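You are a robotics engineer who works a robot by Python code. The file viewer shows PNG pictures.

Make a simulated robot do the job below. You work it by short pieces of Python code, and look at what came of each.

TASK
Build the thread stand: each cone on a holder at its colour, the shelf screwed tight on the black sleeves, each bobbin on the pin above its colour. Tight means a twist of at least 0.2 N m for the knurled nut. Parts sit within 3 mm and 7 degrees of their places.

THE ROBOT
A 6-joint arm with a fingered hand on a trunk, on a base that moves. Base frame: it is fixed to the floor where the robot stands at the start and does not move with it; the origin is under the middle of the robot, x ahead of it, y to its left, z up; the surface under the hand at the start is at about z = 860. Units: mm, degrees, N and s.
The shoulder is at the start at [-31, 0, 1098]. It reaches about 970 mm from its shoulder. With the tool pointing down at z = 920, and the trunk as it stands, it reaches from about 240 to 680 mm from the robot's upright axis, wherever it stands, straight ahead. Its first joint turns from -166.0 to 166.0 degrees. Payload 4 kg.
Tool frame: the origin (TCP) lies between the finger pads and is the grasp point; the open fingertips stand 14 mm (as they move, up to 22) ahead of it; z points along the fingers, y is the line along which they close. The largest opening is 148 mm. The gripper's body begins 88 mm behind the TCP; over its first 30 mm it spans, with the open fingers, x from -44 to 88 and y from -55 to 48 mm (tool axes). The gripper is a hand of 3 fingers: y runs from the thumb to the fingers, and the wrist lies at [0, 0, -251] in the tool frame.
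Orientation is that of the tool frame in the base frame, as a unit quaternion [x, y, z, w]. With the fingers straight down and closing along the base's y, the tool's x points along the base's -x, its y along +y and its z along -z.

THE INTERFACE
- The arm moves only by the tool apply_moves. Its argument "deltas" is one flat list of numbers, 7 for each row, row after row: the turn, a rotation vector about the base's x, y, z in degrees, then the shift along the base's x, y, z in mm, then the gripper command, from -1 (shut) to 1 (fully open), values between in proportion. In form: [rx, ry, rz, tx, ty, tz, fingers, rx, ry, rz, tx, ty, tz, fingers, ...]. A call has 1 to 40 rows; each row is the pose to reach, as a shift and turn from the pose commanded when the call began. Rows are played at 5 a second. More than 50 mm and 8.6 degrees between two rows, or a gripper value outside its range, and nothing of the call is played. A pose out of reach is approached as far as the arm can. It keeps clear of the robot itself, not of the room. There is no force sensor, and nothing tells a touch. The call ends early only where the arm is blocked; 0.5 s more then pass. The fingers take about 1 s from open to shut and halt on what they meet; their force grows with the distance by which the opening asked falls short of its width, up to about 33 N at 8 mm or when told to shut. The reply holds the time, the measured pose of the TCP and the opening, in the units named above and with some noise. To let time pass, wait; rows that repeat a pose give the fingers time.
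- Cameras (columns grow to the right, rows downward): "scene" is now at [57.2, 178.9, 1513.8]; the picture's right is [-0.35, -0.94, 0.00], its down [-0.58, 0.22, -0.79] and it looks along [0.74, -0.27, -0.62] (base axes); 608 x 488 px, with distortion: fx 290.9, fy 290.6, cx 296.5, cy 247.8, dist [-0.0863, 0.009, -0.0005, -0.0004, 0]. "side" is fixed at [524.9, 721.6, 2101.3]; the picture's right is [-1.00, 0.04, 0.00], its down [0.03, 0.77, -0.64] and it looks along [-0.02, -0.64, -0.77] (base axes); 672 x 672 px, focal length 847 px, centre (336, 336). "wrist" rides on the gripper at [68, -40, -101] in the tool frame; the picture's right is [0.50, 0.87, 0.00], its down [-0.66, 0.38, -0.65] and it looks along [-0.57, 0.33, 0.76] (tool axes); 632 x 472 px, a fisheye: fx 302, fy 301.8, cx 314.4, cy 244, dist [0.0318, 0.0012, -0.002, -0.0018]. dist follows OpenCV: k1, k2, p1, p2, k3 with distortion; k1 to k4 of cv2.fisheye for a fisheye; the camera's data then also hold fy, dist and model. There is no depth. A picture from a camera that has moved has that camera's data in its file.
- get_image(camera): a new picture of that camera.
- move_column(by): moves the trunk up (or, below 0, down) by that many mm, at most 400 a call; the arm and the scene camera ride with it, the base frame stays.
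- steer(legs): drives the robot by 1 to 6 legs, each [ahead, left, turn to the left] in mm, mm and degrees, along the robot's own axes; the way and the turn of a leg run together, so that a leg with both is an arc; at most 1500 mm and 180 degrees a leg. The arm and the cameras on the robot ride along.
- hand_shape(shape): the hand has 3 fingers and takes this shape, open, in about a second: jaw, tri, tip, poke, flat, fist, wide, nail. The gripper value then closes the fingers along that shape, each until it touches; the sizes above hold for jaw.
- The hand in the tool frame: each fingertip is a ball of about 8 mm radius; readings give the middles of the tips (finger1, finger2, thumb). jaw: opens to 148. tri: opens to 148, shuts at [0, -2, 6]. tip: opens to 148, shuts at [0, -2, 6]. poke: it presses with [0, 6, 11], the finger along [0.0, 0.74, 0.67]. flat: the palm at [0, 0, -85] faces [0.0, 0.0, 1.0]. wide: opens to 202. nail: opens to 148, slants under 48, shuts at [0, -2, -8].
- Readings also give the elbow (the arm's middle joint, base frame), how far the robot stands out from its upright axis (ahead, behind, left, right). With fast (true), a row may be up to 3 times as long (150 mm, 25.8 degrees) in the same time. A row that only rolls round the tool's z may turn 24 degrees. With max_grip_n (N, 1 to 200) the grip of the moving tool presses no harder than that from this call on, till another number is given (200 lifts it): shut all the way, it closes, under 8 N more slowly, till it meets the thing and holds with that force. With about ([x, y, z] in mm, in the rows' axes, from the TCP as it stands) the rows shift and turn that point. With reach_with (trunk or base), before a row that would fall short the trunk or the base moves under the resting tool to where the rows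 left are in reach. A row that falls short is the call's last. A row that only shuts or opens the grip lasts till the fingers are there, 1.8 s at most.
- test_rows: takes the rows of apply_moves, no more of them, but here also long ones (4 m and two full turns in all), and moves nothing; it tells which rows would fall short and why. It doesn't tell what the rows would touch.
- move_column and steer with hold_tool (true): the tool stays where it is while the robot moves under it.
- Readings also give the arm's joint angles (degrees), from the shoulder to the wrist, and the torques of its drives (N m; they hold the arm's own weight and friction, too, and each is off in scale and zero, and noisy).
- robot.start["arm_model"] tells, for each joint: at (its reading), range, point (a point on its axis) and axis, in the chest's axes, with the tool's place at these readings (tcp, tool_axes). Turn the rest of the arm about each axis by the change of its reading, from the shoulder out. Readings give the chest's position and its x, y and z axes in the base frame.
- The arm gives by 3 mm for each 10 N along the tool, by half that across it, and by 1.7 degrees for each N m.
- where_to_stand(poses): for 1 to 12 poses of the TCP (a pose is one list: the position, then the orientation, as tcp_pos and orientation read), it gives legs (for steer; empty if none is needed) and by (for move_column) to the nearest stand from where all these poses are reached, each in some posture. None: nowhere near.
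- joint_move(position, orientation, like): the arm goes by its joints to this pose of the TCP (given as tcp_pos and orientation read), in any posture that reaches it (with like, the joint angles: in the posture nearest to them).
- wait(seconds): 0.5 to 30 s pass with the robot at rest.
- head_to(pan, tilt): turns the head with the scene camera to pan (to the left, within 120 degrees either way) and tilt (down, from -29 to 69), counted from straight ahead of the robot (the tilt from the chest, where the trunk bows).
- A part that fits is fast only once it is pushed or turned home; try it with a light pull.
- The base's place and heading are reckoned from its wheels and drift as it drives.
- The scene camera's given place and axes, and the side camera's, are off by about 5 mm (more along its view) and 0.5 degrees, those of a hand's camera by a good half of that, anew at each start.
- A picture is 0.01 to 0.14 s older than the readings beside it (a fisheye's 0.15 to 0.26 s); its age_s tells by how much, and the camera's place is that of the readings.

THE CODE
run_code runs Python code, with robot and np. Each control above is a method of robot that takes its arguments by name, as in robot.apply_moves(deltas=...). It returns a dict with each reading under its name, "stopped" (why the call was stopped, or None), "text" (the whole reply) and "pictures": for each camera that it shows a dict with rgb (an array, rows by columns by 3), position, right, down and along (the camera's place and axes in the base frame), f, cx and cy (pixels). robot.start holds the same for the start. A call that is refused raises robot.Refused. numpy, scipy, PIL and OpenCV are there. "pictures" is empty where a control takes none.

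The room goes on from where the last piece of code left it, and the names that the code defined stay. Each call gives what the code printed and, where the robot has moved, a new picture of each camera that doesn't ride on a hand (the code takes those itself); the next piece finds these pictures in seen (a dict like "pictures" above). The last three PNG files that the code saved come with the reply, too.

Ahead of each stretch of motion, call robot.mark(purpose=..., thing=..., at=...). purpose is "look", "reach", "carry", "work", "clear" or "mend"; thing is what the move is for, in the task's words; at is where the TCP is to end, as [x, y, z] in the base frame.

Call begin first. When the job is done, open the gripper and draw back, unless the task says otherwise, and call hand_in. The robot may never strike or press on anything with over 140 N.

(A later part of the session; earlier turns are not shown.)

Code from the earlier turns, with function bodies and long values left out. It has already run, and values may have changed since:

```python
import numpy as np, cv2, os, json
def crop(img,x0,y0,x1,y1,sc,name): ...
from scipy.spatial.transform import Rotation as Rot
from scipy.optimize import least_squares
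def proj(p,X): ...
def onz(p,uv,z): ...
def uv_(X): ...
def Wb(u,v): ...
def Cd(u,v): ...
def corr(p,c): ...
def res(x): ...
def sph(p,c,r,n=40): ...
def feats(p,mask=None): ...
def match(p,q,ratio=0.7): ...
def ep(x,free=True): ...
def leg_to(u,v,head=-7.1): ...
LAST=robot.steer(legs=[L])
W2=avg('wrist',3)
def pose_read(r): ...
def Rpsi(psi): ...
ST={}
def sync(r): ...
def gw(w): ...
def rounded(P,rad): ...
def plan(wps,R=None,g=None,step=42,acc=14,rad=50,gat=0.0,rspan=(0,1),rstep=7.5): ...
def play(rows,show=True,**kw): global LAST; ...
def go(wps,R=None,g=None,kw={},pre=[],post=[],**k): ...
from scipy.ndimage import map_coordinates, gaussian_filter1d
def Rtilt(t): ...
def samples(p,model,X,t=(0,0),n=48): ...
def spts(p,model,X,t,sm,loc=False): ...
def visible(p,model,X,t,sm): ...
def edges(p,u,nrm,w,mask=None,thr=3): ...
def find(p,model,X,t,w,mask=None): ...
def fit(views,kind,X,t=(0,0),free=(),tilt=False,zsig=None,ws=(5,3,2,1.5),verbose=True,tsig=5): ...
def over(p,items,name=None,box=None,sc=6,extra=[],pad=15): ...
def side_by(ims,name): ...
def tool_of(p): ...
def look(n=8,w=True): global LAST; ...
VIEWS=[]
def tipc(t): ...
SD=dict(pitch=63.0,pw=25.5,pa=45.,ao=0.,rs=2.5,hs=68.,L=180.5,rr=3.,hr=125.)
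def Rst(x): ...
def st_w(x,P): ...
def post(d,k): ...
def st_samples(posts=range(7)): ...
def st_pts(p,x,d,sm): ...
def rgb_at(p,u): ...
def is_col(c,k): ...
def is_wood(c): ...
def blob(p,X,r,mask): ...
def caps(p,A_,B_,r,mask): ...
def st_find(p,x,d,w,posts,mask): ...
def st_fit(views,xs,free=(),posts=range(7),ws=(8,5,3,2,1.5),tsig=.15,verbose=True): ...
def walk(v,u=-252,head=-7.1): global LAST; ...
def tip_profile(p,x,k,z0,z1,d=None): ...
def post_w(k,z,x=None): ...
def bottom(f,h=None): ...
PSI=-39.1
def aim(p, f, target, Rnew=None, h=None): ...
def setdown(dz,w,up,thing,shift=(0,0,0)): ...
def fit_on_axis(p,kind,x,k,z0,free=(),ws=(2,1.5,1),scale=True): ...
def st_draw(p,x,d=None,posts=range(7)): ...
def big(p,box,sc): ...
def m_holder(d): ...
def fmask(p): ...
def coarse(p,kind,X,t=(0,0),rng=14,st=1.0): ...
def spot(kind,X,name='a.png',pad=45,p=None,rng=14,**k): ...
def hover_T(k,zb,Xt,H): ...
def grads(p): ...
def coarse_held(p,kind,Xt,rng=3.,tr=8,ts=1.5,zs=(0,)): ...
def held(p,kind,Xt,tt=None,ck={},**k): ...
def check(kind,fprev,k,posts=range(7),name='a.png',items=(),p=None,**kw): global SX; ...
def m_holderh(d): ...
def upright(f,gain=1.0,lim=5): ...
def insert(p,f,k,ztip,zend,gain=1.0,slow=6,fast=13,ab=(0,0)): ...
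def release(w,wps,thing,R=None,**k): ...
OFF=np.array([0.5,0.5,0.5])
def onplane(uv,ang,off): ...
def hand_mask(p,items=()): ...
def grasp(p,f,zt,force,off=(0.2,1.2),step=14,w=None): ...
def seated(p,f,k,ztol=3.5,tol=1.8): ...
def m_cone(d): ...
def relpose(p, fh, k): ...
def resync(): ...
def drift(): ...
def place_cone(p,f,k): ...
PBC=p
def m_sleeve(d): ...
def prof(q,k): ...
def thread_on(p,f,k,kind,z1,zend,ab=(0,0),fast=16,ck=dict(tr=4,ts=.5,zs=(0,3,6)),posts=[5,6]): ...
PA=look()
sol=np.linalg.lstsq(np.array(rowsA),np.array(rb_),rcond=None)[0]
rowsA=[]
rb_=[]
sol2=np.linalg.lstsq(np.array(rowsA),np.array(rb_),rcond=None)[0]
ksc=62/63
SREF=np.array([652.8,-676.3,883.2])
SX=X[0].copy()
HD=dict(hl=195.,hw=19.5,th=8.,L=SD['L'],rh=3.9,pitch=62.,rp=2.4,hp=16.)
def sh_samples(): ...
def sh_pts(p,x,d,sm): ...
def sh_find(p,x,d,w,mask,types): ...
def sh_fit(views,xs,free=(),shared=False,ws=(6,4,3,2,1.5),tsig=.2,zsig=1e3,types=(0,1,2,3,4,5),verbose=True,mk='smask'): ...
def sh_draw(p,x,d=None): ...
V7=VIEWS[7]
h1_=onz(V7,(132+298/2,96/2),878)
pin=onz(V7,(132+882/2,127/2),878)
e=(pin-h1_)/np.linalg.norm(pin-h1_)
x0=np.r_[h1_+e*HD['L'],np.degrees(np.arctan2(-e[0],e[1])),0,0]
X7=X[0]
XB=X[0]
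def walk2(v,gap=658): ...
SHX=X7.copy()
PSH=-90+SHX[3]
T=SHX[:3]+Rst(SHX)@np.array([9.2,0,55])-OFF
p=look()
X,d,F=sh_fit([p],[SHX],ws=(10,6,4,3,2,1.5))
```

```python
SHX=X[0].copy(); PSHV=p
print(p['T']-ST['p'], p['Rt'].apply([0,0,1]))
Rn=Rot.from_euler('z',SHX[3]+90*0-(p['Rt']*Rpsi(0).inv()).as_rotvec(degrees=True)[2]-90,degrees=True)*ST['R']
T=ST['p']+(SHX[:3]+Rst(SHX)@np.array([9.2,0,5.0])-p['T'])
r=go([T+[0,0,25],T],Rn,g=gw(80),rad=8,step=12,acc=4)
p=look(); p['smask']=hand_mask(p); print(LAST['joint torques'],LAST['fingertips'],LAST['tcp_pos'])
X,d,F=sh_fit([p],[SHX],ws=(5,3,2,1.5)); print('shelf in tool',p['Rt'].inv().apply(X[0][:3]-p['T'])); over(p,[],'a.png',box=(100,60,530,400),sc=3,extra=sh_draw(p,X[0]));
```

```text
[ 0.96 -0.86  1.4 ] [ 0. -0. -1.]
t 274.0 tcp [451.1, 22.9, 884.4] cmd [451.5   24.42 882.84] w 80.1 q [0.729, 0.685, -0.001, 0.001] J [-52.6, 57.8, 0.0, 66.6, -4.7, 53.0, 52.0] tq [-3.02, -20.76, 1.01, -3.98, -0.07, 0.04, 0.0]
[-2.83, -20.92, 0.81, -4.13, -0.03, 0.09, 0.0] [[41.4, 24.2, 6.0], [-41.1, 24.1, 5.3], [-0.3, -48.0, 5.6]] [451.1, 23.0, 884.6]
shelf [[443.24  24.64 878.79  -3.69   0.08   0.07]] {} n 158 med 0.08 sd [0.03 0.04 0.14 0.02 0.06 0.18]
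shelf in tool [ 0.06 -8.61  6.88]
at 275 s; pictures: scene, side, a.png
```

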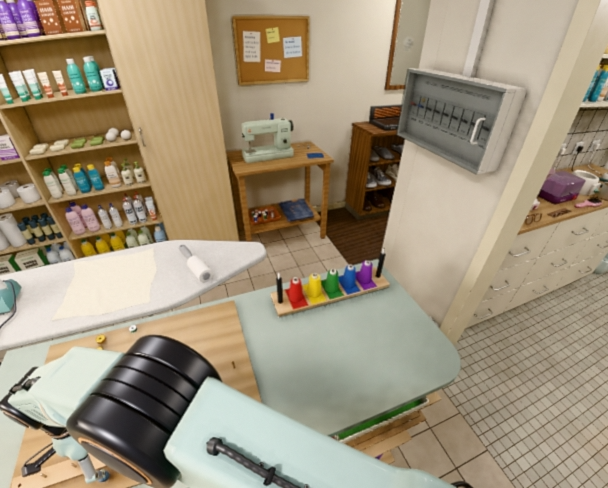

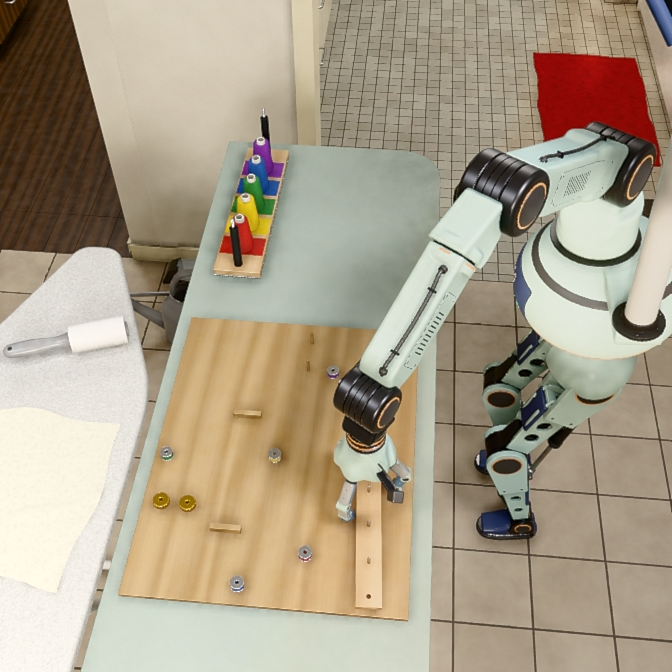

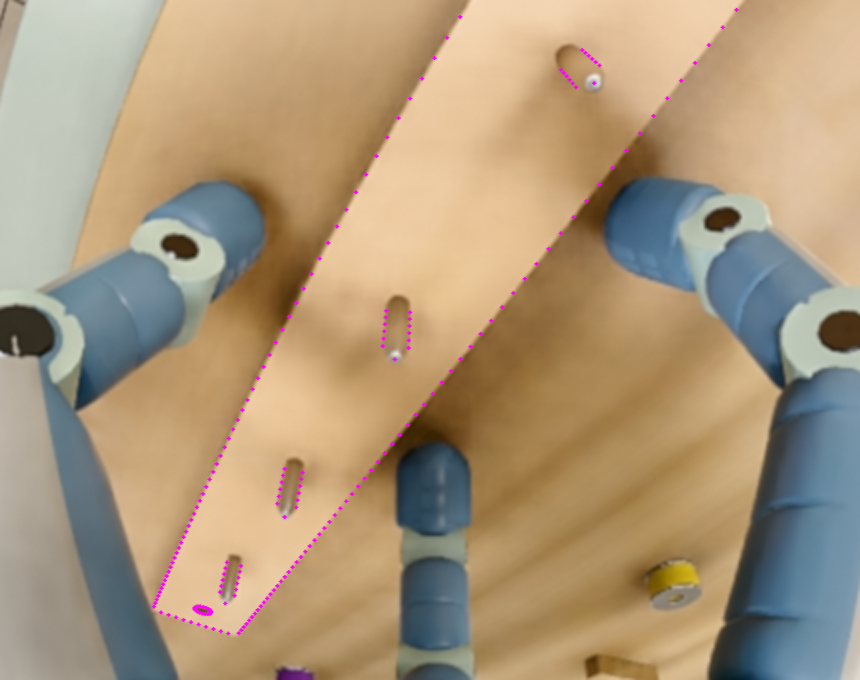

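```python
r=play([[0,0,0,0,0,-3,ST['g']]])
p=look(); p['smask']=hand_mask(p); print(LAST['joint torques'],LAST['fingertips'],LAST['tcp_pos'])
X,d,F=sh_fit([p],[SHX],ws=(5,3,2,1.5)); print('shelf in tool',p['Rt'].inv().apply(X[0][:3]-p['T']))
```

```text
t 275.1 tcp [450.8, 22.7, 882.3] cmd [451.5   24.42 879.84] w 80.1 q [0.729, 0.685, 0.001, 0.001] J [-52.6, 57.9, 0.0, 66.7, -4.8, 52.7, 52.0] tq [-2.91, -19.8, 0.81, -3.24, -0.16, 0.11, 0.07]
[-2.33, -19.59, 0.82, -3.6, -0.1, 0.17, 0.05] [[41.5, 23.8, 6.3], [-41.1, 24.1, 5.3], [-0.3, -48.0, 5.6]] [450.7, 22.7, 882.2]
shelf [[443.07  24.62 878.12  -3.8    0.1    0.04]] {} n 152 med 0.08 sd [0.03 0.04 0.14 0.02 0.06 0.18]
shelf in tool [-0.06 -8.5   4.72]
at 276 s; pictures: scene, side
```

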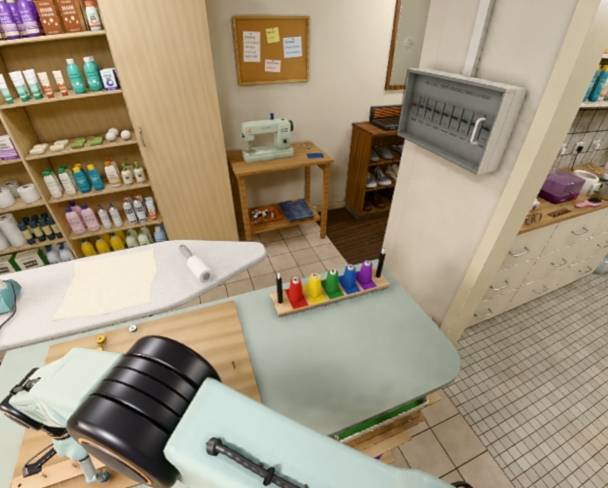

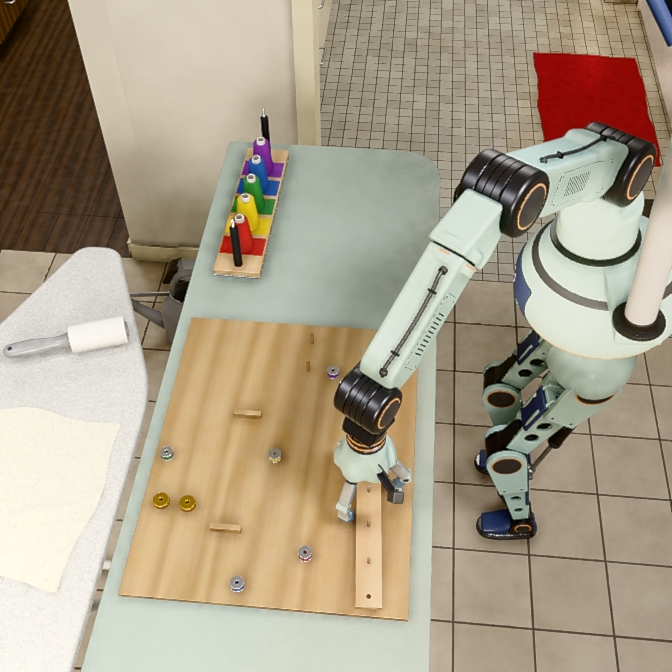

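```python
r=play([[0,0,0,0,0,0,-1]],max_grip_n=15); print(r['fingertips'])
robot.mark(purpose='carry',thing='shelf',at=[float(x) for x in post_w(2,115)+[9,0,0]])
r=play([[0,0,0,0,0,z,-1] for z in (3,8,15,22,27,30)]); print(r['fingertips'])
p=look(); p['smask']=hand_mask(p)
x0=SHX.copy(); x0[:3]=p['T']+p['Rt'].apply([0,-8.5,4.7])
X,d,F=sh_fit([p],[x0],ws=(8,5,3,2,1.5),tsig=3); print('shelf in tool',p['Rt'].inv().apply(X[0][:3]-p['T'])); over(p,[],'a.png',box=(100,60,530,400),sc=3,extra=sh_draw(p,X[0]));
```

```text
t 276.7 tcp [450.5, 22.5, 882.5] cmd [451.5   24.42 879.84] w 55.7 q [0.729, 0.685, 0.001, 0.001] J [-52.6, 57.9, 0.0, 66.6, -4.8, 52.8, 52.0] tq [-1.84, -18.77, 0.96, -3.8, -0.18, 0.0, -0.03]
[[32.6, 20.2, 5.9], [-33.4, 19.6, 6.5], [0.6, -33.7, 7.0]]
t 278.4 tcp [451.4, 24.8, 910.7] cmd [451.5   24.42 909.84] w 36.0 q [0.729, 0.685, 0.0, 0.0] J [-52.8, 55.4, 0.0, 66.6, -4.6, 55.3, 52.0] tq [-3.09, -21.09, 0.89, -4.48, -0.01, 0.12, 0.05]
[[16.1, 8.4, 5.9], [-11.1, 7.3, 5.5], [0.1, -36.5, 5.8]]
shelf [[442.82 133.34 926.39  -2.65   2.87   6.88]] {} n 45 med 0.22 sd [0.15 0.17 1.1  0.07 0.33 0.75]
shelf in tool [107.61 -15.77 -14.35]
at 280 s; pictures: scene, side, a.png
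```

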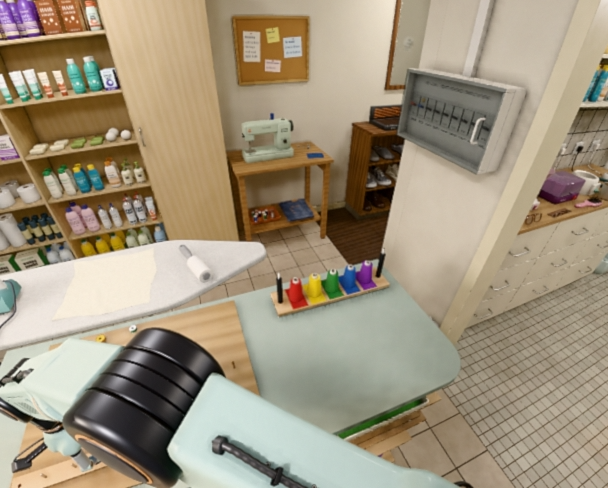

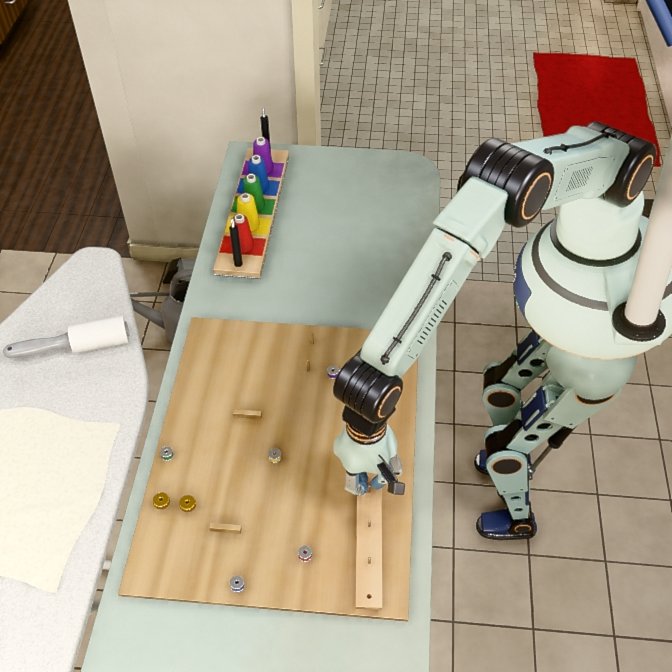

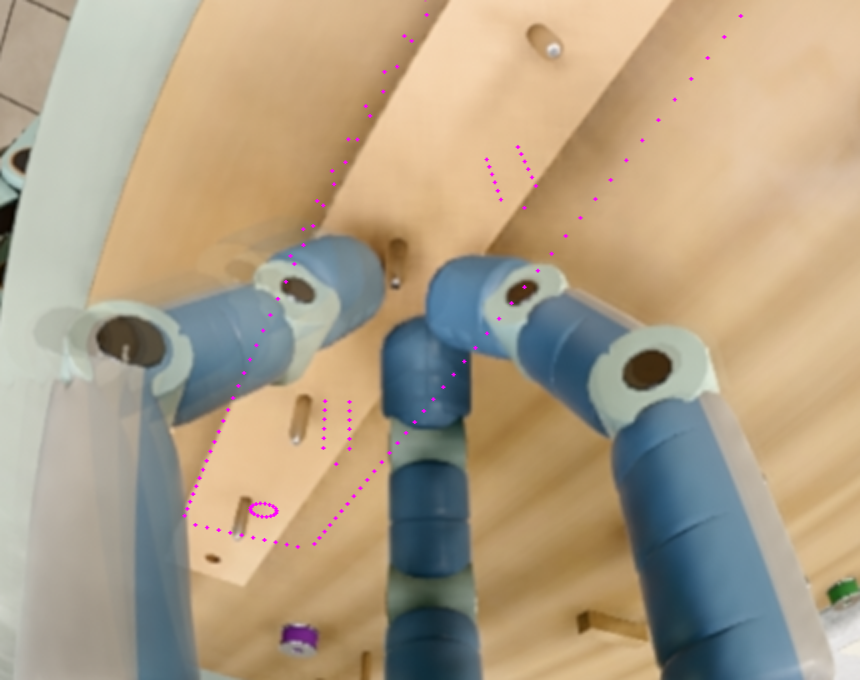

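```python
p=look(); p['smask']=hand_mask(p); print(LAST['fingertips'],LAST['tcp_pos'])
X,d,F=sh_fit([p],[SHX],ws=(8,5,3,2,1.5)); print('shelf in tool',p['Rt'].inv().apply(X[0][:3]-p['T'])); over(p,[],'a.png',box=(100,60,530,400),sc=3,extra=sh_draw(p,X[0]));
def pin_profile(q,x,k,z0=-3,z1=25):
    b=(k-2)*HD['pitch']; c=Rst(x).T@(np.array(q['position'])-x[:3]); az=np.arctan2(c[1]-b,c[0]); e=np.array([-np.sin(az),np.cos(az),0])
    zz=np.arange(z1,z0,-1/16); ww=np.arange(-6,6,1/16); P=np.array([0,b,0])+zz[:,None,None]*np.array([0,0,1.])+ww[None,:,None]*e
    u=proj(q,st_w(x,P.reshape(-1,3))); im=np.stack([map_coordinates(q['rgb'][...,c].astype(float),[u[:,1],u[:,0]],order=3,mode='nearest') for c in range(3)],-1).clip(0,255).astype(np.uint8).reshape(len(zz),len(ww),3).copy()
    for z in range(0,z1,2):
        y=int((z1-z)*16); cv2.line(im,(0,y),(12,y),(255,0,255),1); cv2.putText(im,str(z),(0,y-2),0,.4,(255,0,255))
    return im
q=VIEWS[-3]; Xq,d,F=sh_fit([q],[SHX],ws=(5,3,2,1.5))
side_by([pin_profile(q,Xq[0],k) for k in (0,1,2)],'b.png')
```

```text
[[6.8, 2.3, 7.0], [-7.3, 2.7, 6.2], [0.6, -11.3, 6.1]] [451.3, 24.9, 910.8]
shelf [[441.6   17.09 878.99  -3.8    0.17   0.  ]] {} n 90 med 0.07 sd [0.06 0.16 0.22 0.05 0.13 0.2 ]
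shelf in tool [-8.37 -9.52 33.33]
shelf [[443.07  24.62 878.12  -3.8    0.1    0.04]] {} n 152 med 0.08 sd [0.03 0.04 0.14 0.02 0.06 0.18]
at 281 s; pictures: scene, side, a.png, b.png
```

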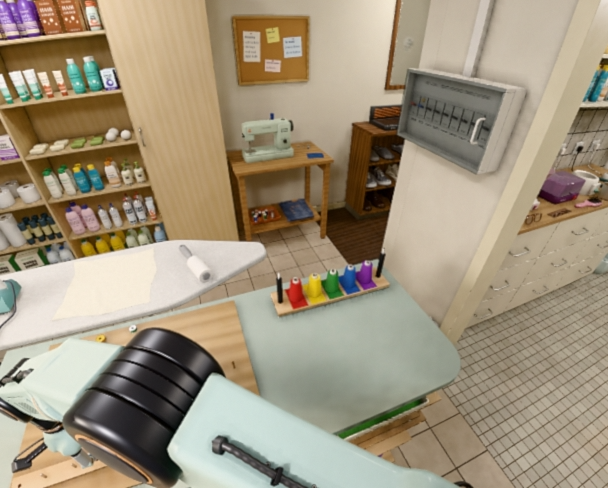

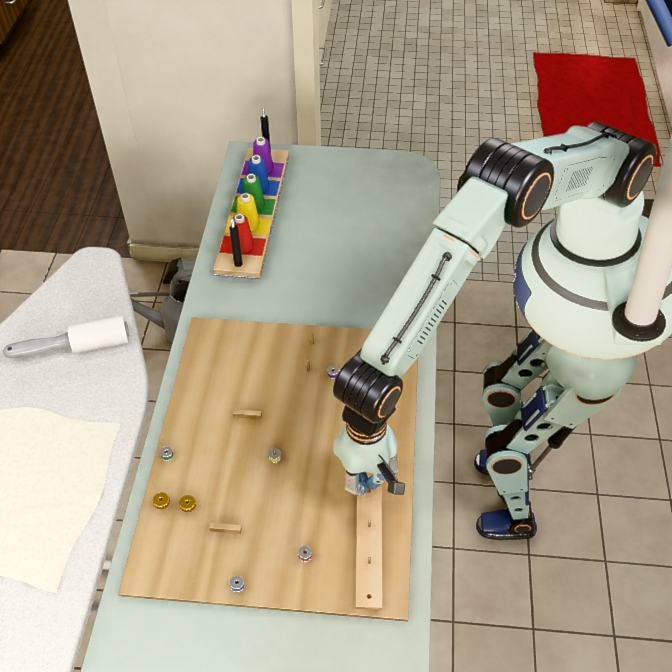

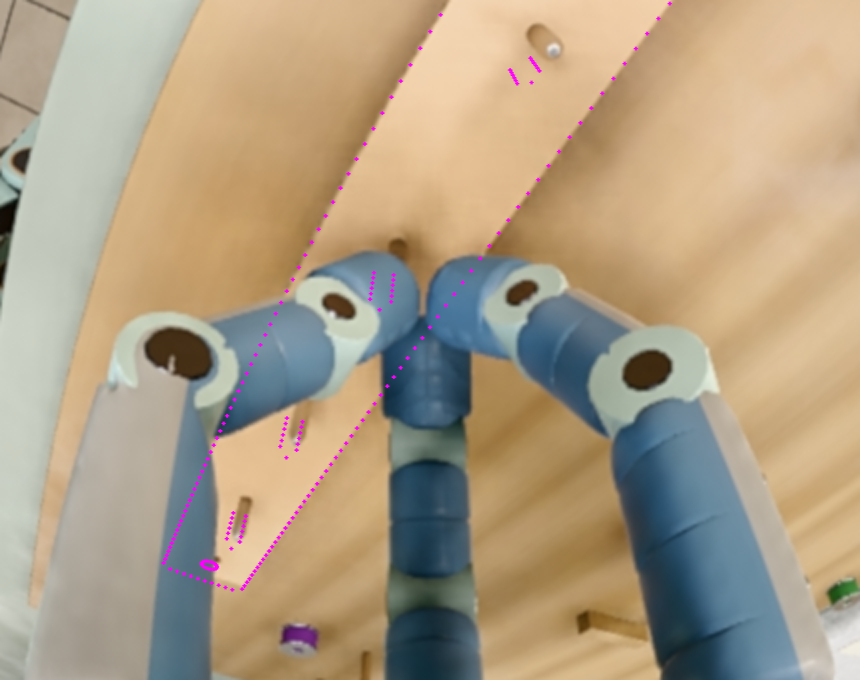

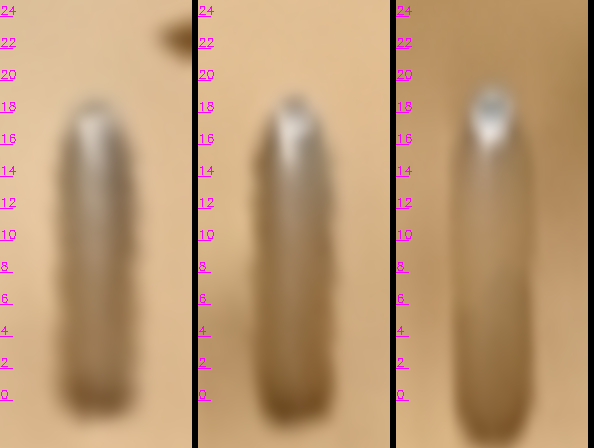

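```python
def sh_fit(views,xs,free=(),shared=False,ws=(6,4,3,2,1.5),tsig=.2,zsig=1e3,types=(0,1,2,3,4,5),verbose=True,mk='smask'):
    nv=len(xs); d0=dict(HD); z=np.r_[np.concatenate(xs),[d0[k] for k in free]].astype(float); z0=z.copy()
    def unp(z):
        d=dict(d0); d.update(zip(free,z[6*nv:])); X=z[:6*nv].reshape(nv,6); return (np.repeat(X,len(views),0) if shared else X),d
    for w in ws:
        X,d=unp(z); F=[sh_find(p,x,d,w,p.get(mk),types) for p,x in zip(views,X)]
        def rs(z):
            X,d=unp(z); return np.concatenate([np.sum((proj(p,sh_pts(p,x,d,f[0])[0])-f[1])*f[2],1)*f[3] for p,x,f in zip(views,X,F)])
        def full(z):
            e=rs(z); c=max(.3,w/4); e=np.sign(e)*c*np.sqrt(np.log1p((e/c)**2)); D=(z-z0)[:6*nv].reshape(nv,6)
            return np.r_[e/.4,(D[:,4:]/tsig).ravel(),D[:,2]/zsig,D[:,1]/(.1 if w>3 else 5),(z[6*nv:]-[d0[k] for k in free])/2]
        so=least_squares(full,z); z=so.x
    X,d=unp(z); e=rs(z); sd=np.sqrt(np.diag(np.linalg.inv(so.jac.T@so.jac)))
    if verbose: print('shelf',X[:nv],{k:round(float(d[k]),2) for k in free},'n',len(e),'med',round(float(np.median(np.abs(e))),2),'sd',sd[:6])
    return X,d,F
X,d,F=sh_fit([p],[SHX],ws=(5,3,2,1.5)); SHX=X[0].copy()
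robot.mark(purpose='mend',thing='shelf',at=[float(SHX[0]),float(SHX[1]),892.])
T=ST['p']+(SHX[:3]+[0,0,40]-p['T'])
r=go([ST['p']+[0,0,8],T],Rpsi(-30.5+SHX[3]),g=gw(26),rad=5,step=10)
p=look(); p['smask']=hand_mask(p)
X,d,F=sh_fit([p],[SHX],ws=(5,3,2,1.5),free=('hl','hw','L','rh','th')); print('shelf in tool',p['Rt'].inv().apply(X[0][:3]-p['T'])); over(p,[],'a.png',box=(0,90,632,330),sc=2,extra=sh_draw(p,X[0],d));
```

```text
shelf [[442.09  24.45 879.03  -3.81   0.15   0.02]] {} n 97 med 0.06 sd [0.05 0.05 0.2  0.04 0.11 0.19]
t 283.3 tcp [441.3, 24.0, 917.9] cmd [441.97  23.97 916.57] w 24.3 q [0.295, 0.956, 0.001, 0.001] J [-53.3, 53.5, 0.0, 69.4, -4.6, 54.3, -6.8] tq [-2.45, -20.61, 0.91, -4.05, -0.05, 0.06, 0.04]
shelf [[442.35  24.12 878.26  -3.6   -0.08   0.09]] {'hl': 195.2, 'hw': 19.96, 'L': 178.16, 'rh': 3.52, 'th': 7.4} n 289 med 0.11 sd [0.05 0.03 0.1  0.01 0.02 0.18]
shelf in tool [ 1.54  0.07 41.  ]
at 284 s; pictures: scene, side, a.png
```

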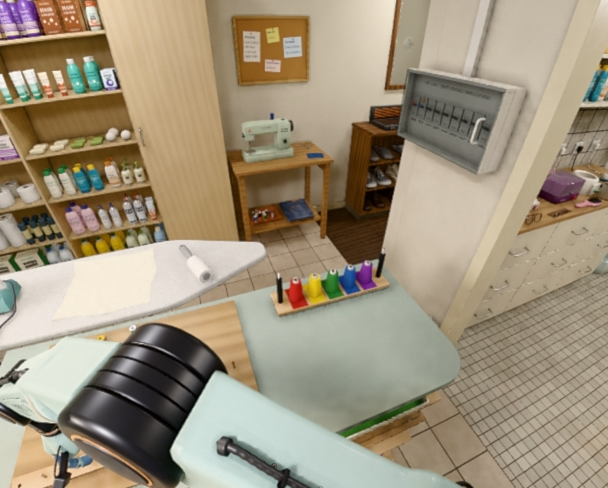

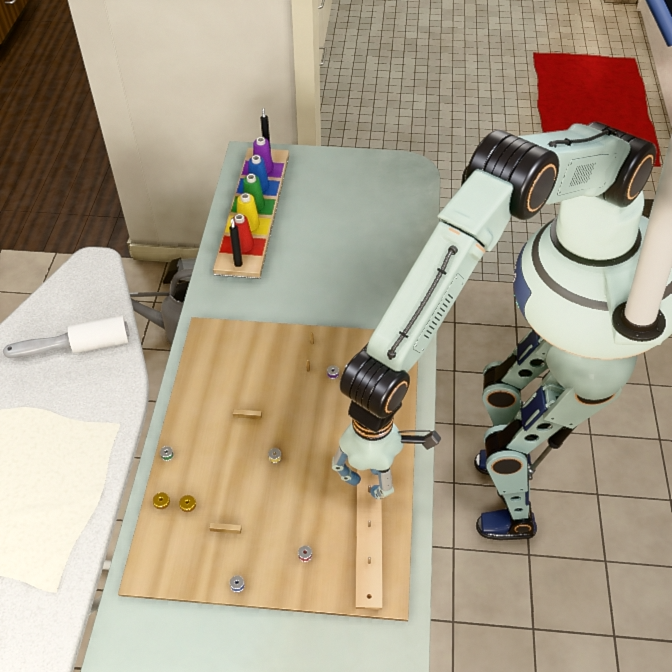

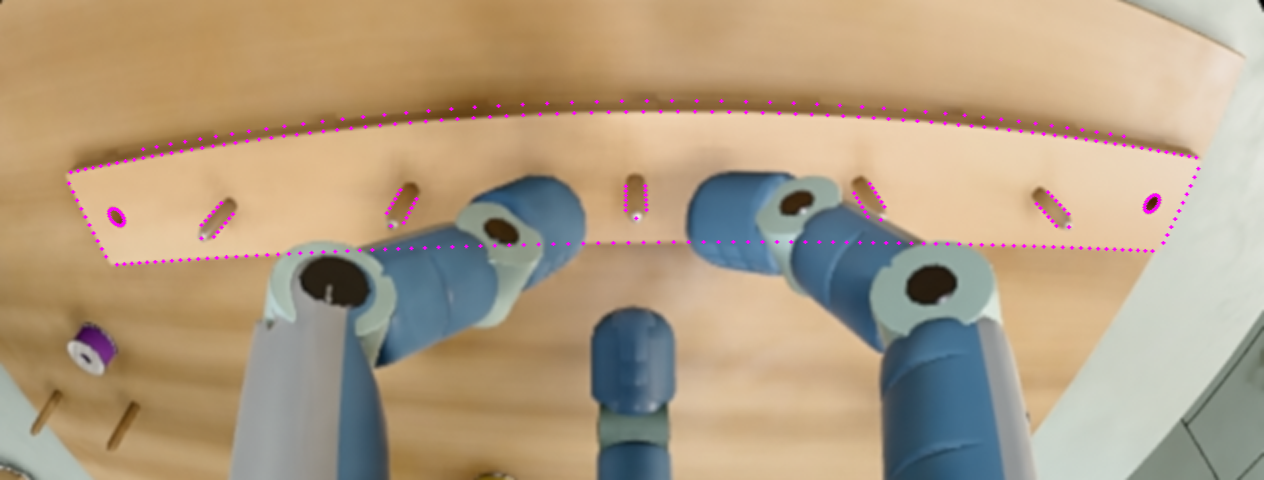

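```python
HD.update(d); SHX=X[0].copy()
dlt=SHX[:3]-p['Rt'].apply([0.2,0.3,13.0])-p['T']; T=ST['p']+dlt
rows=plan([T+[0,0,16],T],rad=6,step=10,acc=4); rows.append(np.r_[rows[-1][:6],-1])
r=play(rows,max_grip_n=20); print(r['fingertips'],tipc(r['fingertips']))
def held_shelf(p,x0,**k):
    p['smask']=hand_mask(p); k.setdefault('ws',(8,5,3,2,1.5)); X,d,F=sh_fit([p],[x0],tsig=3,**k); x=X[0].copy()
    print('shelf in tool',p['Rt'].inv().apply(x[:3]-p['T']),'end heights',(st_w(x,[[0,178,0],[0,-178,0]])[:,2]-x[2])); return x
p=look(); x=held_shelf(p,SHX); print(LAST['fingertips'],LAST['joint torques'])
robot.mark(purpose='carry',thing='shelf',at=[float(x) for x in post_w(2,121)])
r=play([[0,0,0,0,0,z,-1] for z in (2,6,12,17,20)]); print(r['fingertips'])
p=look(); x=held_shelf(p,x+[0,0,20,0,0,0]); over(p,[],'a.png',box=(0,90,632,330),sc=2,extra=sh_draw(p,x));
```

```text
t 285.9 tcp [440.9, 22.9, 892.4] cmd [440.83  24.59 888.56] w 5.2 q [0.296, 0.955, 0.001, 0.0] J [-53.2, 55.8, 0.0, 69.7, -4.7, 51.6, -6.5] tq [-2.59, -19.31, 0.91, -3.37, -0.11, 0.19, 0.02]
[[11.1, 5.9, 6.3], [-10.8, 6.0, 6.1], [0.2, -11.3, 6.3]] (array([0.13, 0.8 ]), np.float64(12.100589936757935), np.float64(6.233333333333333))
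shelf [[440.85  25.49 877.48  -3.62  -0.11   0.22]] {} n 266 med 0.11 sd [0.03 0.11 0.04 0.02 0.03 0.12]
shelf in tool [ 0.22  1.55 14.56] end heights [-0.37  0.37]
[[7.7, 4.3, 5.7], [-7.8, 4.1, 6.3], [-0.7, -7.7, 5.8]] [-1.94, -19.85, 1.01, -3.9, -0.15, 0.07, -0.05]
t 287.8 tcp [440.4, 23.0, 909.7] cmd [440.83  24.59 908.56] w 0.0 q [0.296, 0.955, 0.001, 0.001] J [-53.3, 54.2, 0.0, 69.6, -4.6, 53.4, -6.5] tq [-2.63, -20.53, 0.78, -4.1, -0.1, 0.11, -0.01]
[[6.6, 0.7, 3.8], [-4.3, 3.7, 3.5], [-0.4, -2.1, 3.8]]
shelf [[436.05  23.77 900.68  -5.04  -2.65  -3.46]] {} n 172 med 0.16 sd [0.17 0.47 0.29 0.05 0.12 0.33]
shelf in tool [ 3.84 -4.18 10.23] end heights [-7.25  7.25]
at 288 s; pictures: scene, side, a.png
```

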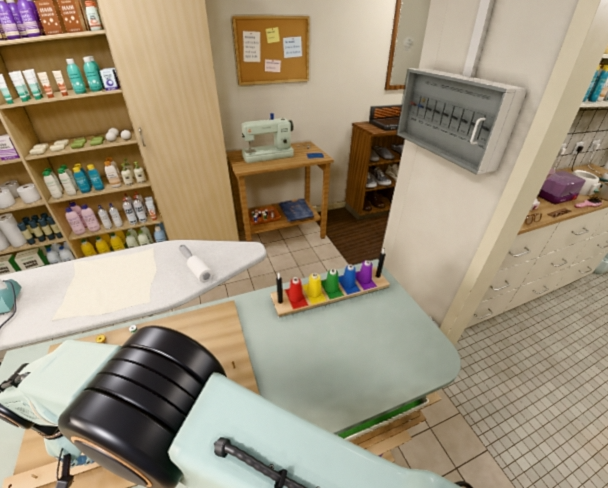

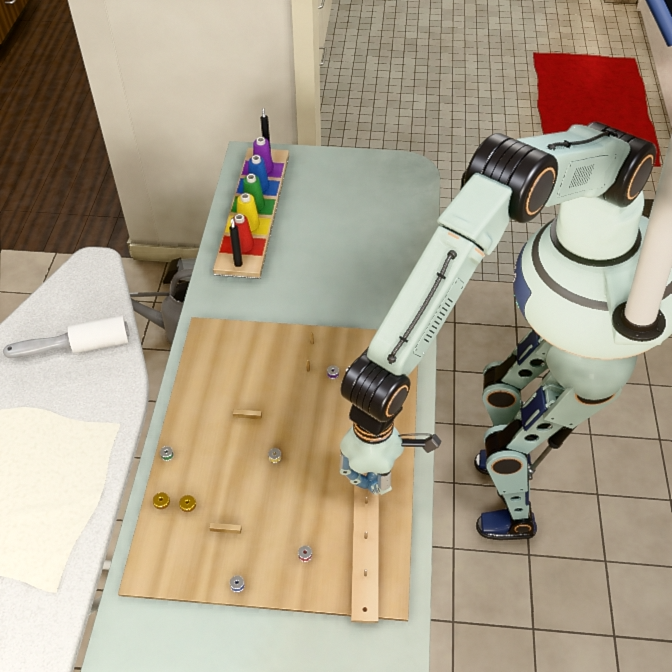

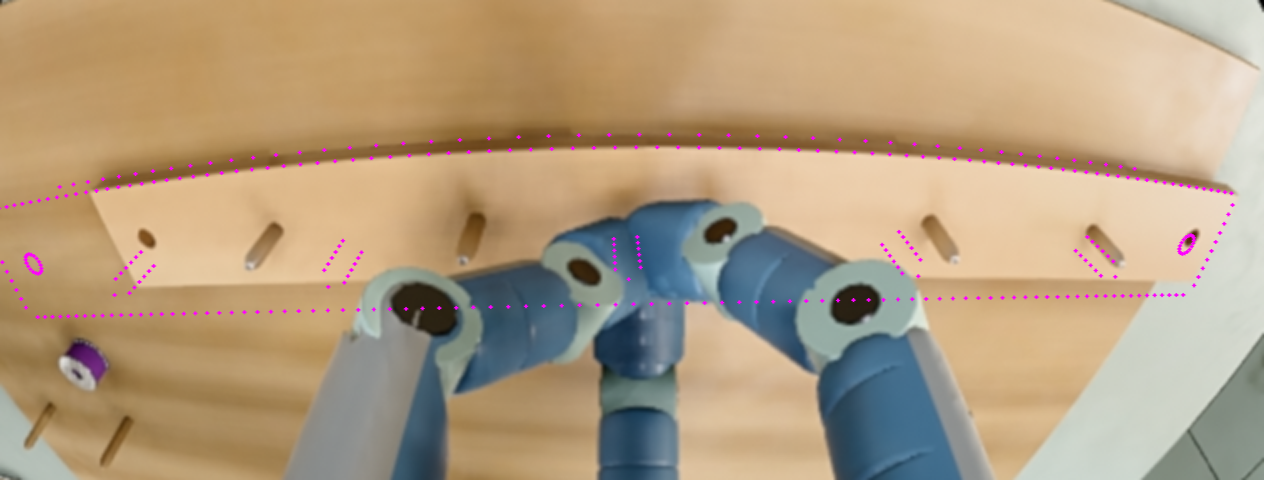

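```python
def sh_from_holes(p,uL,uR,z):
    a=onz(p,uL,z); b=onz(p,uR,z); e=b-a; print('hole distance',np.linalg.norm(e)); return np.r_[(a+b)/2,np.degrees(np.arctan2(-e[0],e[1])),0,0]
x0=sh_from_holes(p,(147/2,90+238/2),(1190/2,90+240/2),878.3)
X,d,F=sh_fit([p],[x0],ws=(4,3,2,1.5),tsig=1); SHX=X[0].copy(); print('shelf in tool',p['Rt'].inv().apply(SHX[:3]-p['T']))
over(p,[],'a.png',box=(0,90,632,330),sc=2,extra=sh_draw(p,SHX));
```

```text
hole distance 357.0485458402585
shelf [[447.62  45.77 878.58  -4.     0.03   0.16]] {} n 270 med 0.1 sd [0.03 0.07 0.05 0.02 0.03 0.14]
shelf in tool [ 6.71 20.4  32.45]
at 288 s; pictures: a.png
```

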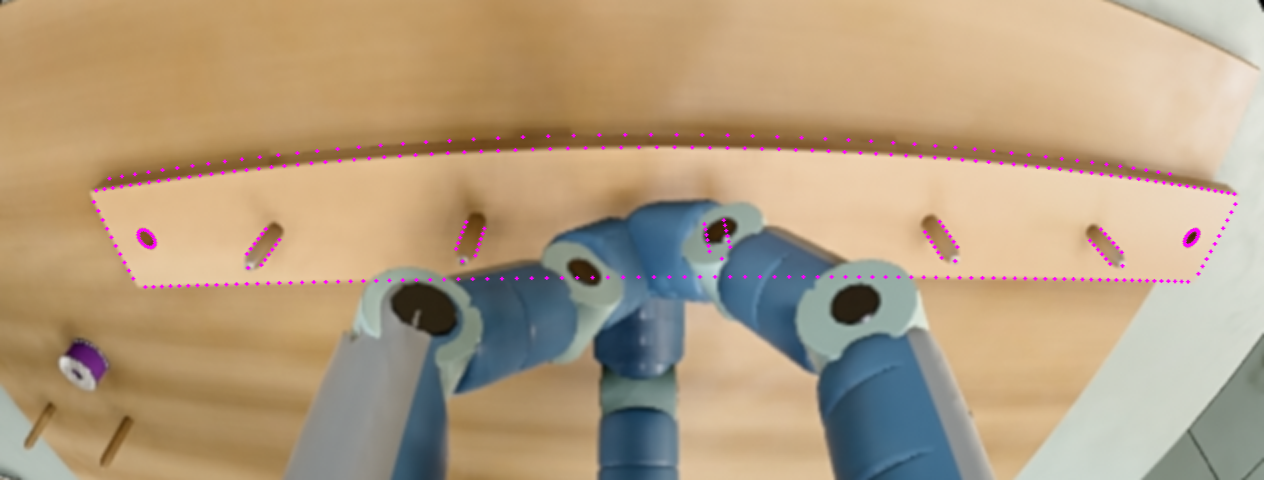

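```python
robot.mark(purpose='mend',thing='shelf',at=[float(SHX[0]),float(SHX[1]),893.])
dlt=SHX[:3]-p['Rt'].apply([0.1,0.3,14.3])-p['T']; T=ST['p']+dlt
rows=plan([ST['p']+[0,0,7],T+[0,0,25],T],g=gw(22),rad=7,step=9,acc=4)
r=play(rows,max_grip_n=5)
p=look(); x=held_shelf(p,SHX,ws=(4,3,2,1.5)); print(LAST['fingertips'],LAST['joint torques'])
```

```text
t 290.2 tcp [447.1, 44.3, 891.9] cmd [446.77  44.98 890.51] w 21.4 q [0.296, 0.955, 0.001, 0.001] J [-54.1, 59.0, 0.0, 62.7, -4.6, 55.5, -5.9] tq [-2.63, -21.1, 0.94, -4.11, -0.06, 0.05, 0.02]
shelf [[447.42  43.83 879.14  -4.11  -0.04   0.1 ]] {} n 275 med 0.13 sd [0.03 0.06 0.04 0.01 0.02 0.12]
shelf in tool [-0.61 -0.23 14.63] end heights [-0.15  0.15]
[[17.4, 9.2, 6.7], [-16.0, 9.4, 5.9], [-0.3, -18.8, 6.7]] [-3.16, -21.19, 1.14, -3.94, -0.04, 0.13, 0.03]
at 291 s; pictures: scene, side
```

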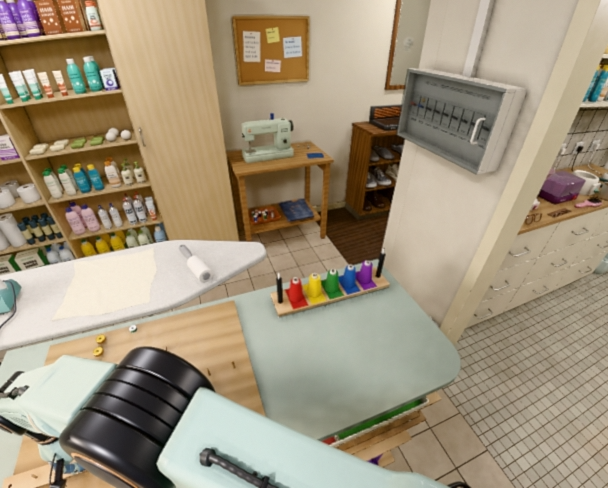

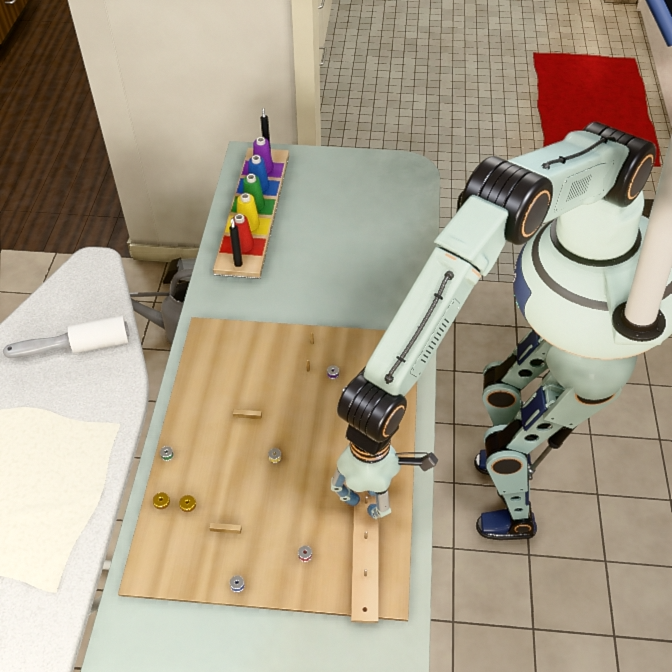

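```python
SHX=x.copy()
r=play([[0,0,0,0,0,0,-1]],max_grip_n=5); print(r['fingertips'],tipc(r['fingertips']))
LAST=robot.wait(seconds=1.0); print(LAST['width'],LAST['fingertips'],tipc(LAST['fingertips']))
p=look(); x=held_shelf(p,SHX,ws=(5,3,2,1.5)); print(LAST['width'],LAST['fingertips'],tipc(LAST['fingertips']))
over(p,[],'a.png',box=(200,150,440,300),sc=5,extra=sh_draw(p,x));
```

```text
t 292.0 tcp [447.1, 44.2, 892.3] cmd [446.77  44.98 890.51] w 0.0 q [0.296, 0.955, 0.001, 0.001] J [-54.1, 59.0, 0.0, 62.7, -4.6, 55.5, -5.9] tq [-2.96, -21.17, 0.88, -3.88, 0.0, 0.05, 0.02]
[[7.4, 4.5, 5.8], [-8.1, 5.3, 5.9], [-0.1, -9.4, 7.0]] (array([-0.61, -0.15]), np.float64(9.263027775831977), np.float64(6.233333333333333))
0.0 [[8.2, 4.3, 5.4], [-6.3, 5.1, 6.9], [0.0, -7.7, 5.8]] (array([0.72, 0.61]), np.float64(8.33832363520952), np.float64(6.033333333333334))
shelf [[447.17  44.86 879.07  -4.15  -0.09  -0.01]] {} n 270 med 0.11 sd [0.03 0.11 0.04 0.02 0.03 0.12]
shelf in tool [ 0.25  0.58 14.81] end heights [-0.27  0.27]
0.0 [[8.2, 4.3, 5.4], [-6.3, 5.1, 6.9], [0.0, -7.7, 5.8]] (array([0.72, 0.61]), np.float64(8.33832363520952), np.float64(6.033333333333334))
at 294 s; pictures: scene, side, a.png
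```

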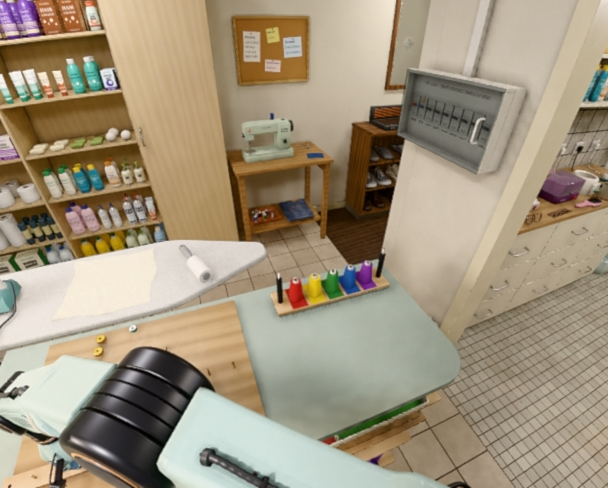

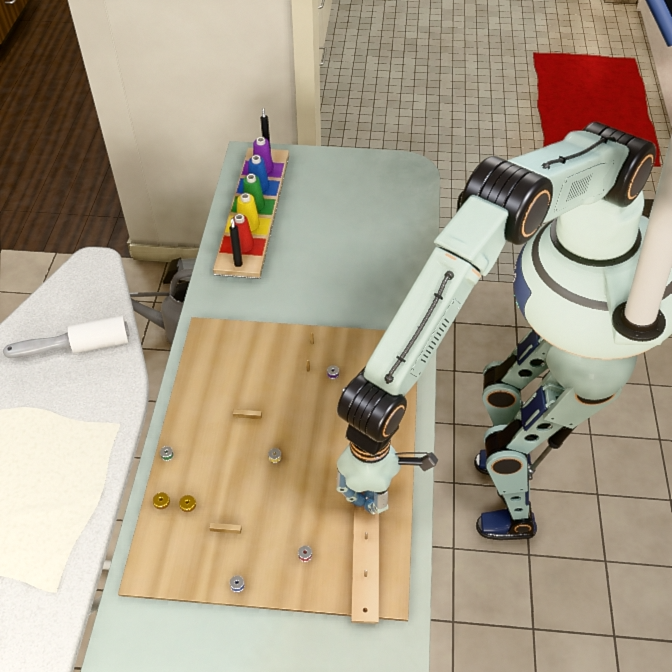

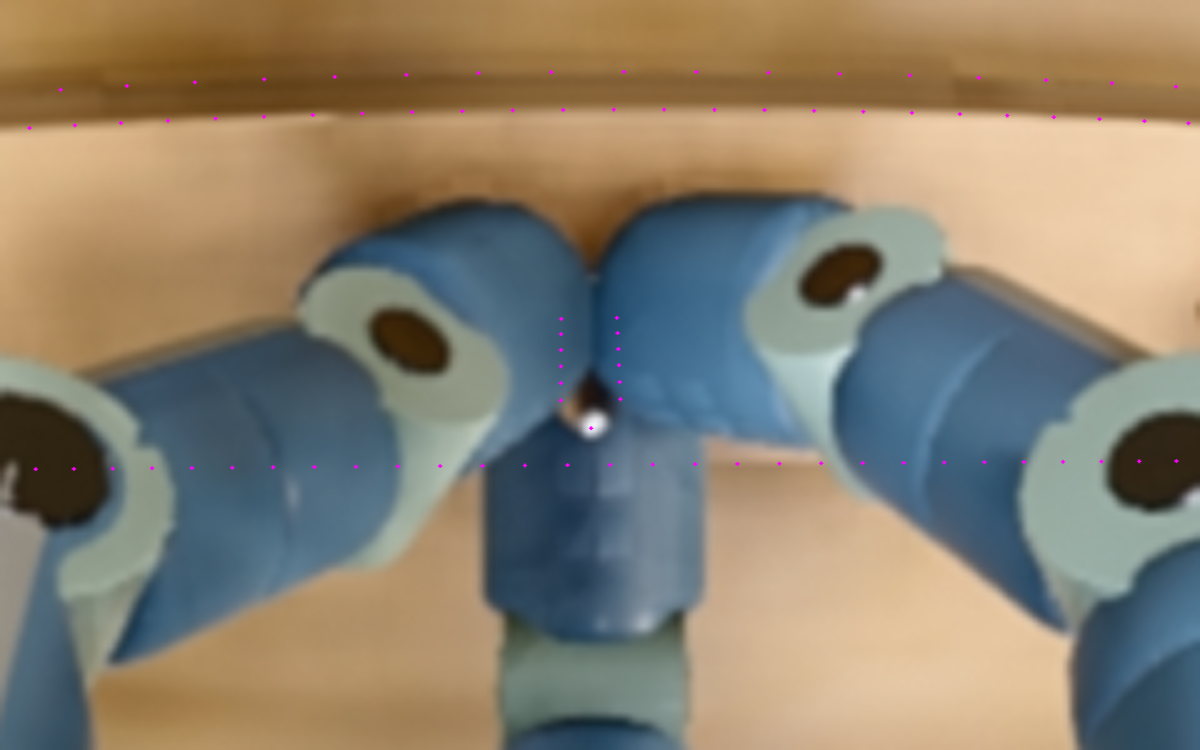

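```python
robot.mark(purpose='carry',thing='shelf',at=[float(x) for x in post_w(2,123)])
r=play([[0,0,0,0,0,z,-1] for z in (2,6,12,17,20)]); print(r['fingertips'])
p=look(); print(LAST['fingertips'])
def sh_init(p,Xt,yaw):
    # search the shelf's pitch, yaw and roll about the gripped pin
    gx,gy=grads(dict(rgb=p['rgb'],mask=hand_mask(p))); X=p['T']+p['Rt'].apply(Xt); sm=sh_samples(); sm=sm[np.isin(sm[:,0],(0,1,4,5))]
    x=np.r_[X,yaw,0,0]; P,T,vis=sh_pts(p,x,HD,sm); u=proj(p,P); tg=proj(p,P+T*.1)-u; n=np.c_[-tg[:,1],tg[:,0]]; n/=np.linalg.norm(n,axis=1)[:,None]
    piv=X+[0,0,9]; best=(-1,)
    for dy in np.arange(-3,3.1,.3):
        for tx in np.arange(-6,6.1,.4):
            for ty in np.arange(-6,6.1,2):
                for dz in (-2,0,2):
                    R=Rtilt((tx,ty))@Rot.from_euler('z',dy,degrees=True).as_matrix(); v=proj(p,(P-piv)@R.T+piv+[0,0,dz]).round().astype(int)
                    xx=np.clip(v[:,0],0,631); yy=np.clip(v[:,1],0,471); s_=np.mean(np.sqrt(np.minimum(np.linalg.norm(gx[yy,xx]*n[:,:1]+gy[yy,xx]*n[:,1:],axis=1),30)))
                    if s_>best[0]: best=(s_,np.r_[piv+R@[0,0,-9]+[0,0,dz],yaw+dy,tx,ty])
    print('init',best); return best[1]
x=held_shelf(p,sh_init(p,[.25,.6,14.8],x[3]),ws=(3,2,1.5)); over(p,[],'a.png',box=(0,90,632,330),sc=2,extra=sh_draw(p,x));
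```

```text
t 294.9 tcp [446.6, 44.4, 911.7] cmd [446.77  44.98 910.51] w 0.0 q [0.296, 0.955, 0.001, 0.001] J [-54.3, 57.3, 0.0, 62.8, -4.5, 57.0, -5.9] tq [-2.3, -21.01, 0.73, -4.46, -0.04, 0.17, -0.03]
[[7.2, 4.0, 6.3], [-6.3, 5.1, 6.9], [-0.3, -7.9, 6.9]]
[[7.2, 4.0, 6.3], [-6.3, 5.1, 6.9], [-0.3, -7.9, 6.9]]
init (np.float64(3.383253701159682), array([448.02,  45.94, 897.46,  -2.95,   2.4 ,   2.  ]))
shelf [[447.96  46.13 897.23  -3.07   2.22   2.17]] {} n 270 med 0.15 sd [0.03 0.1  0.04 0.02 0.03 0.13]
shelf in tool [ 0.88  0.85 15.01] end heights [ 6.52 -6.52]
at 295 s; pictures: scene, side, a.png
```

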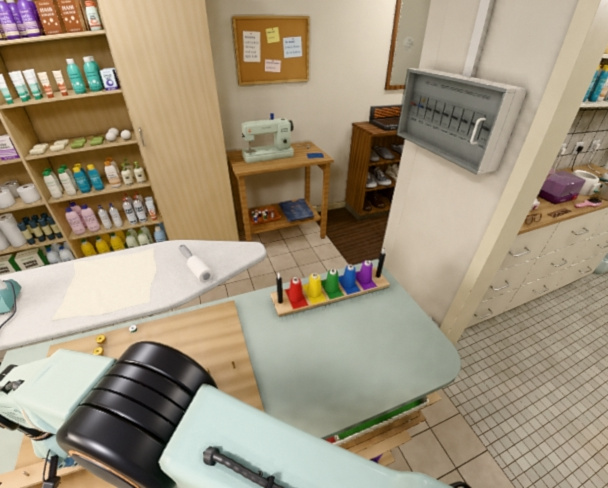

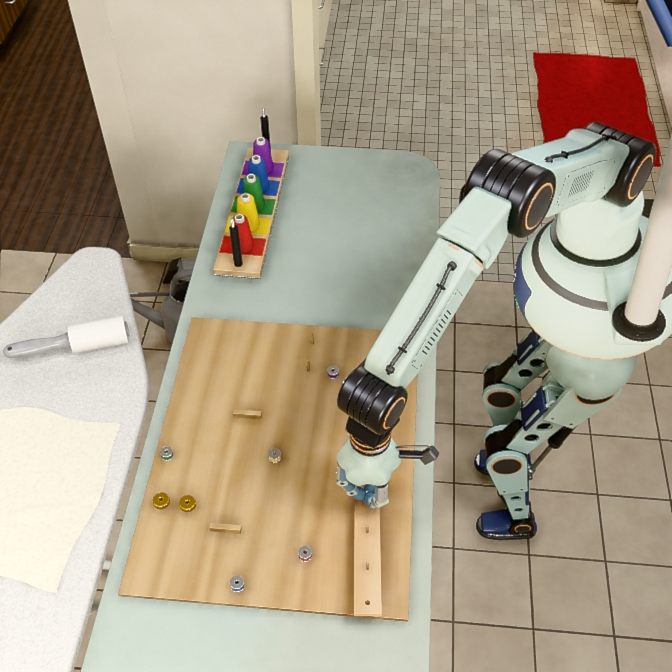

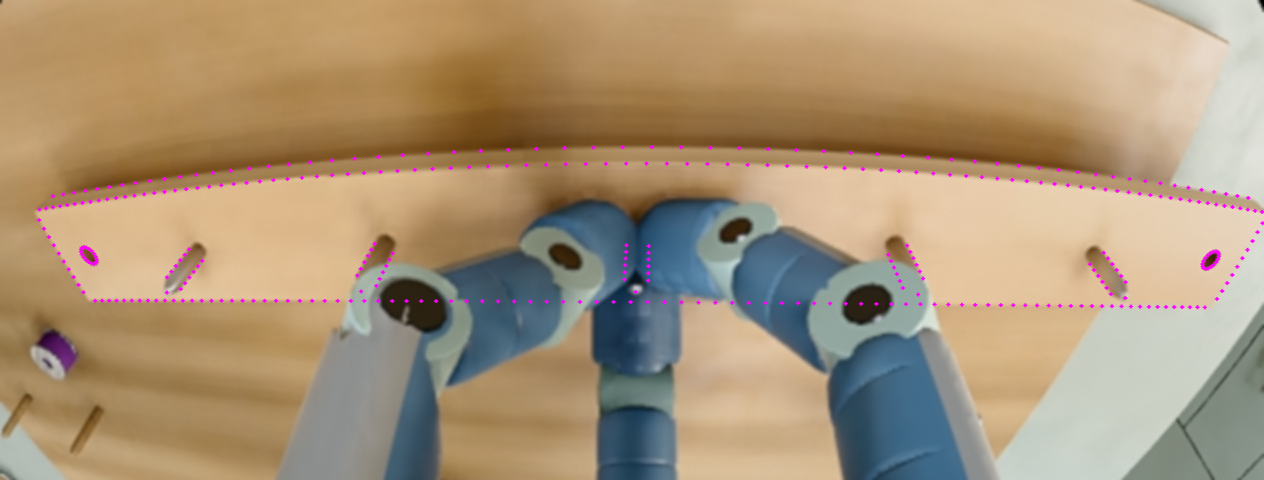

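```python
LAST=robot.wait(seconds=1.0)
p=look(); x=held_shelf(p,x,ws=(5,3,2,1.5)); print(LAST['fingertips'])
```

```text
shelf [[447.99  46.13 897.2   -3.06   2.43   2.1 ]] {} n 270 med 0.14 sd [0.03 0.1  0.04 0.02 0.03 0.13]
shelf in tool [ 0.86  0.87 15.04] end heights [ 7.2 -7.2]
[[7.2, 4.0, 6.3], [-6.3, 5.1, 6.9], [-0.3, -7.9, 6.9]]
at 297 s; pictures: scene, side
```

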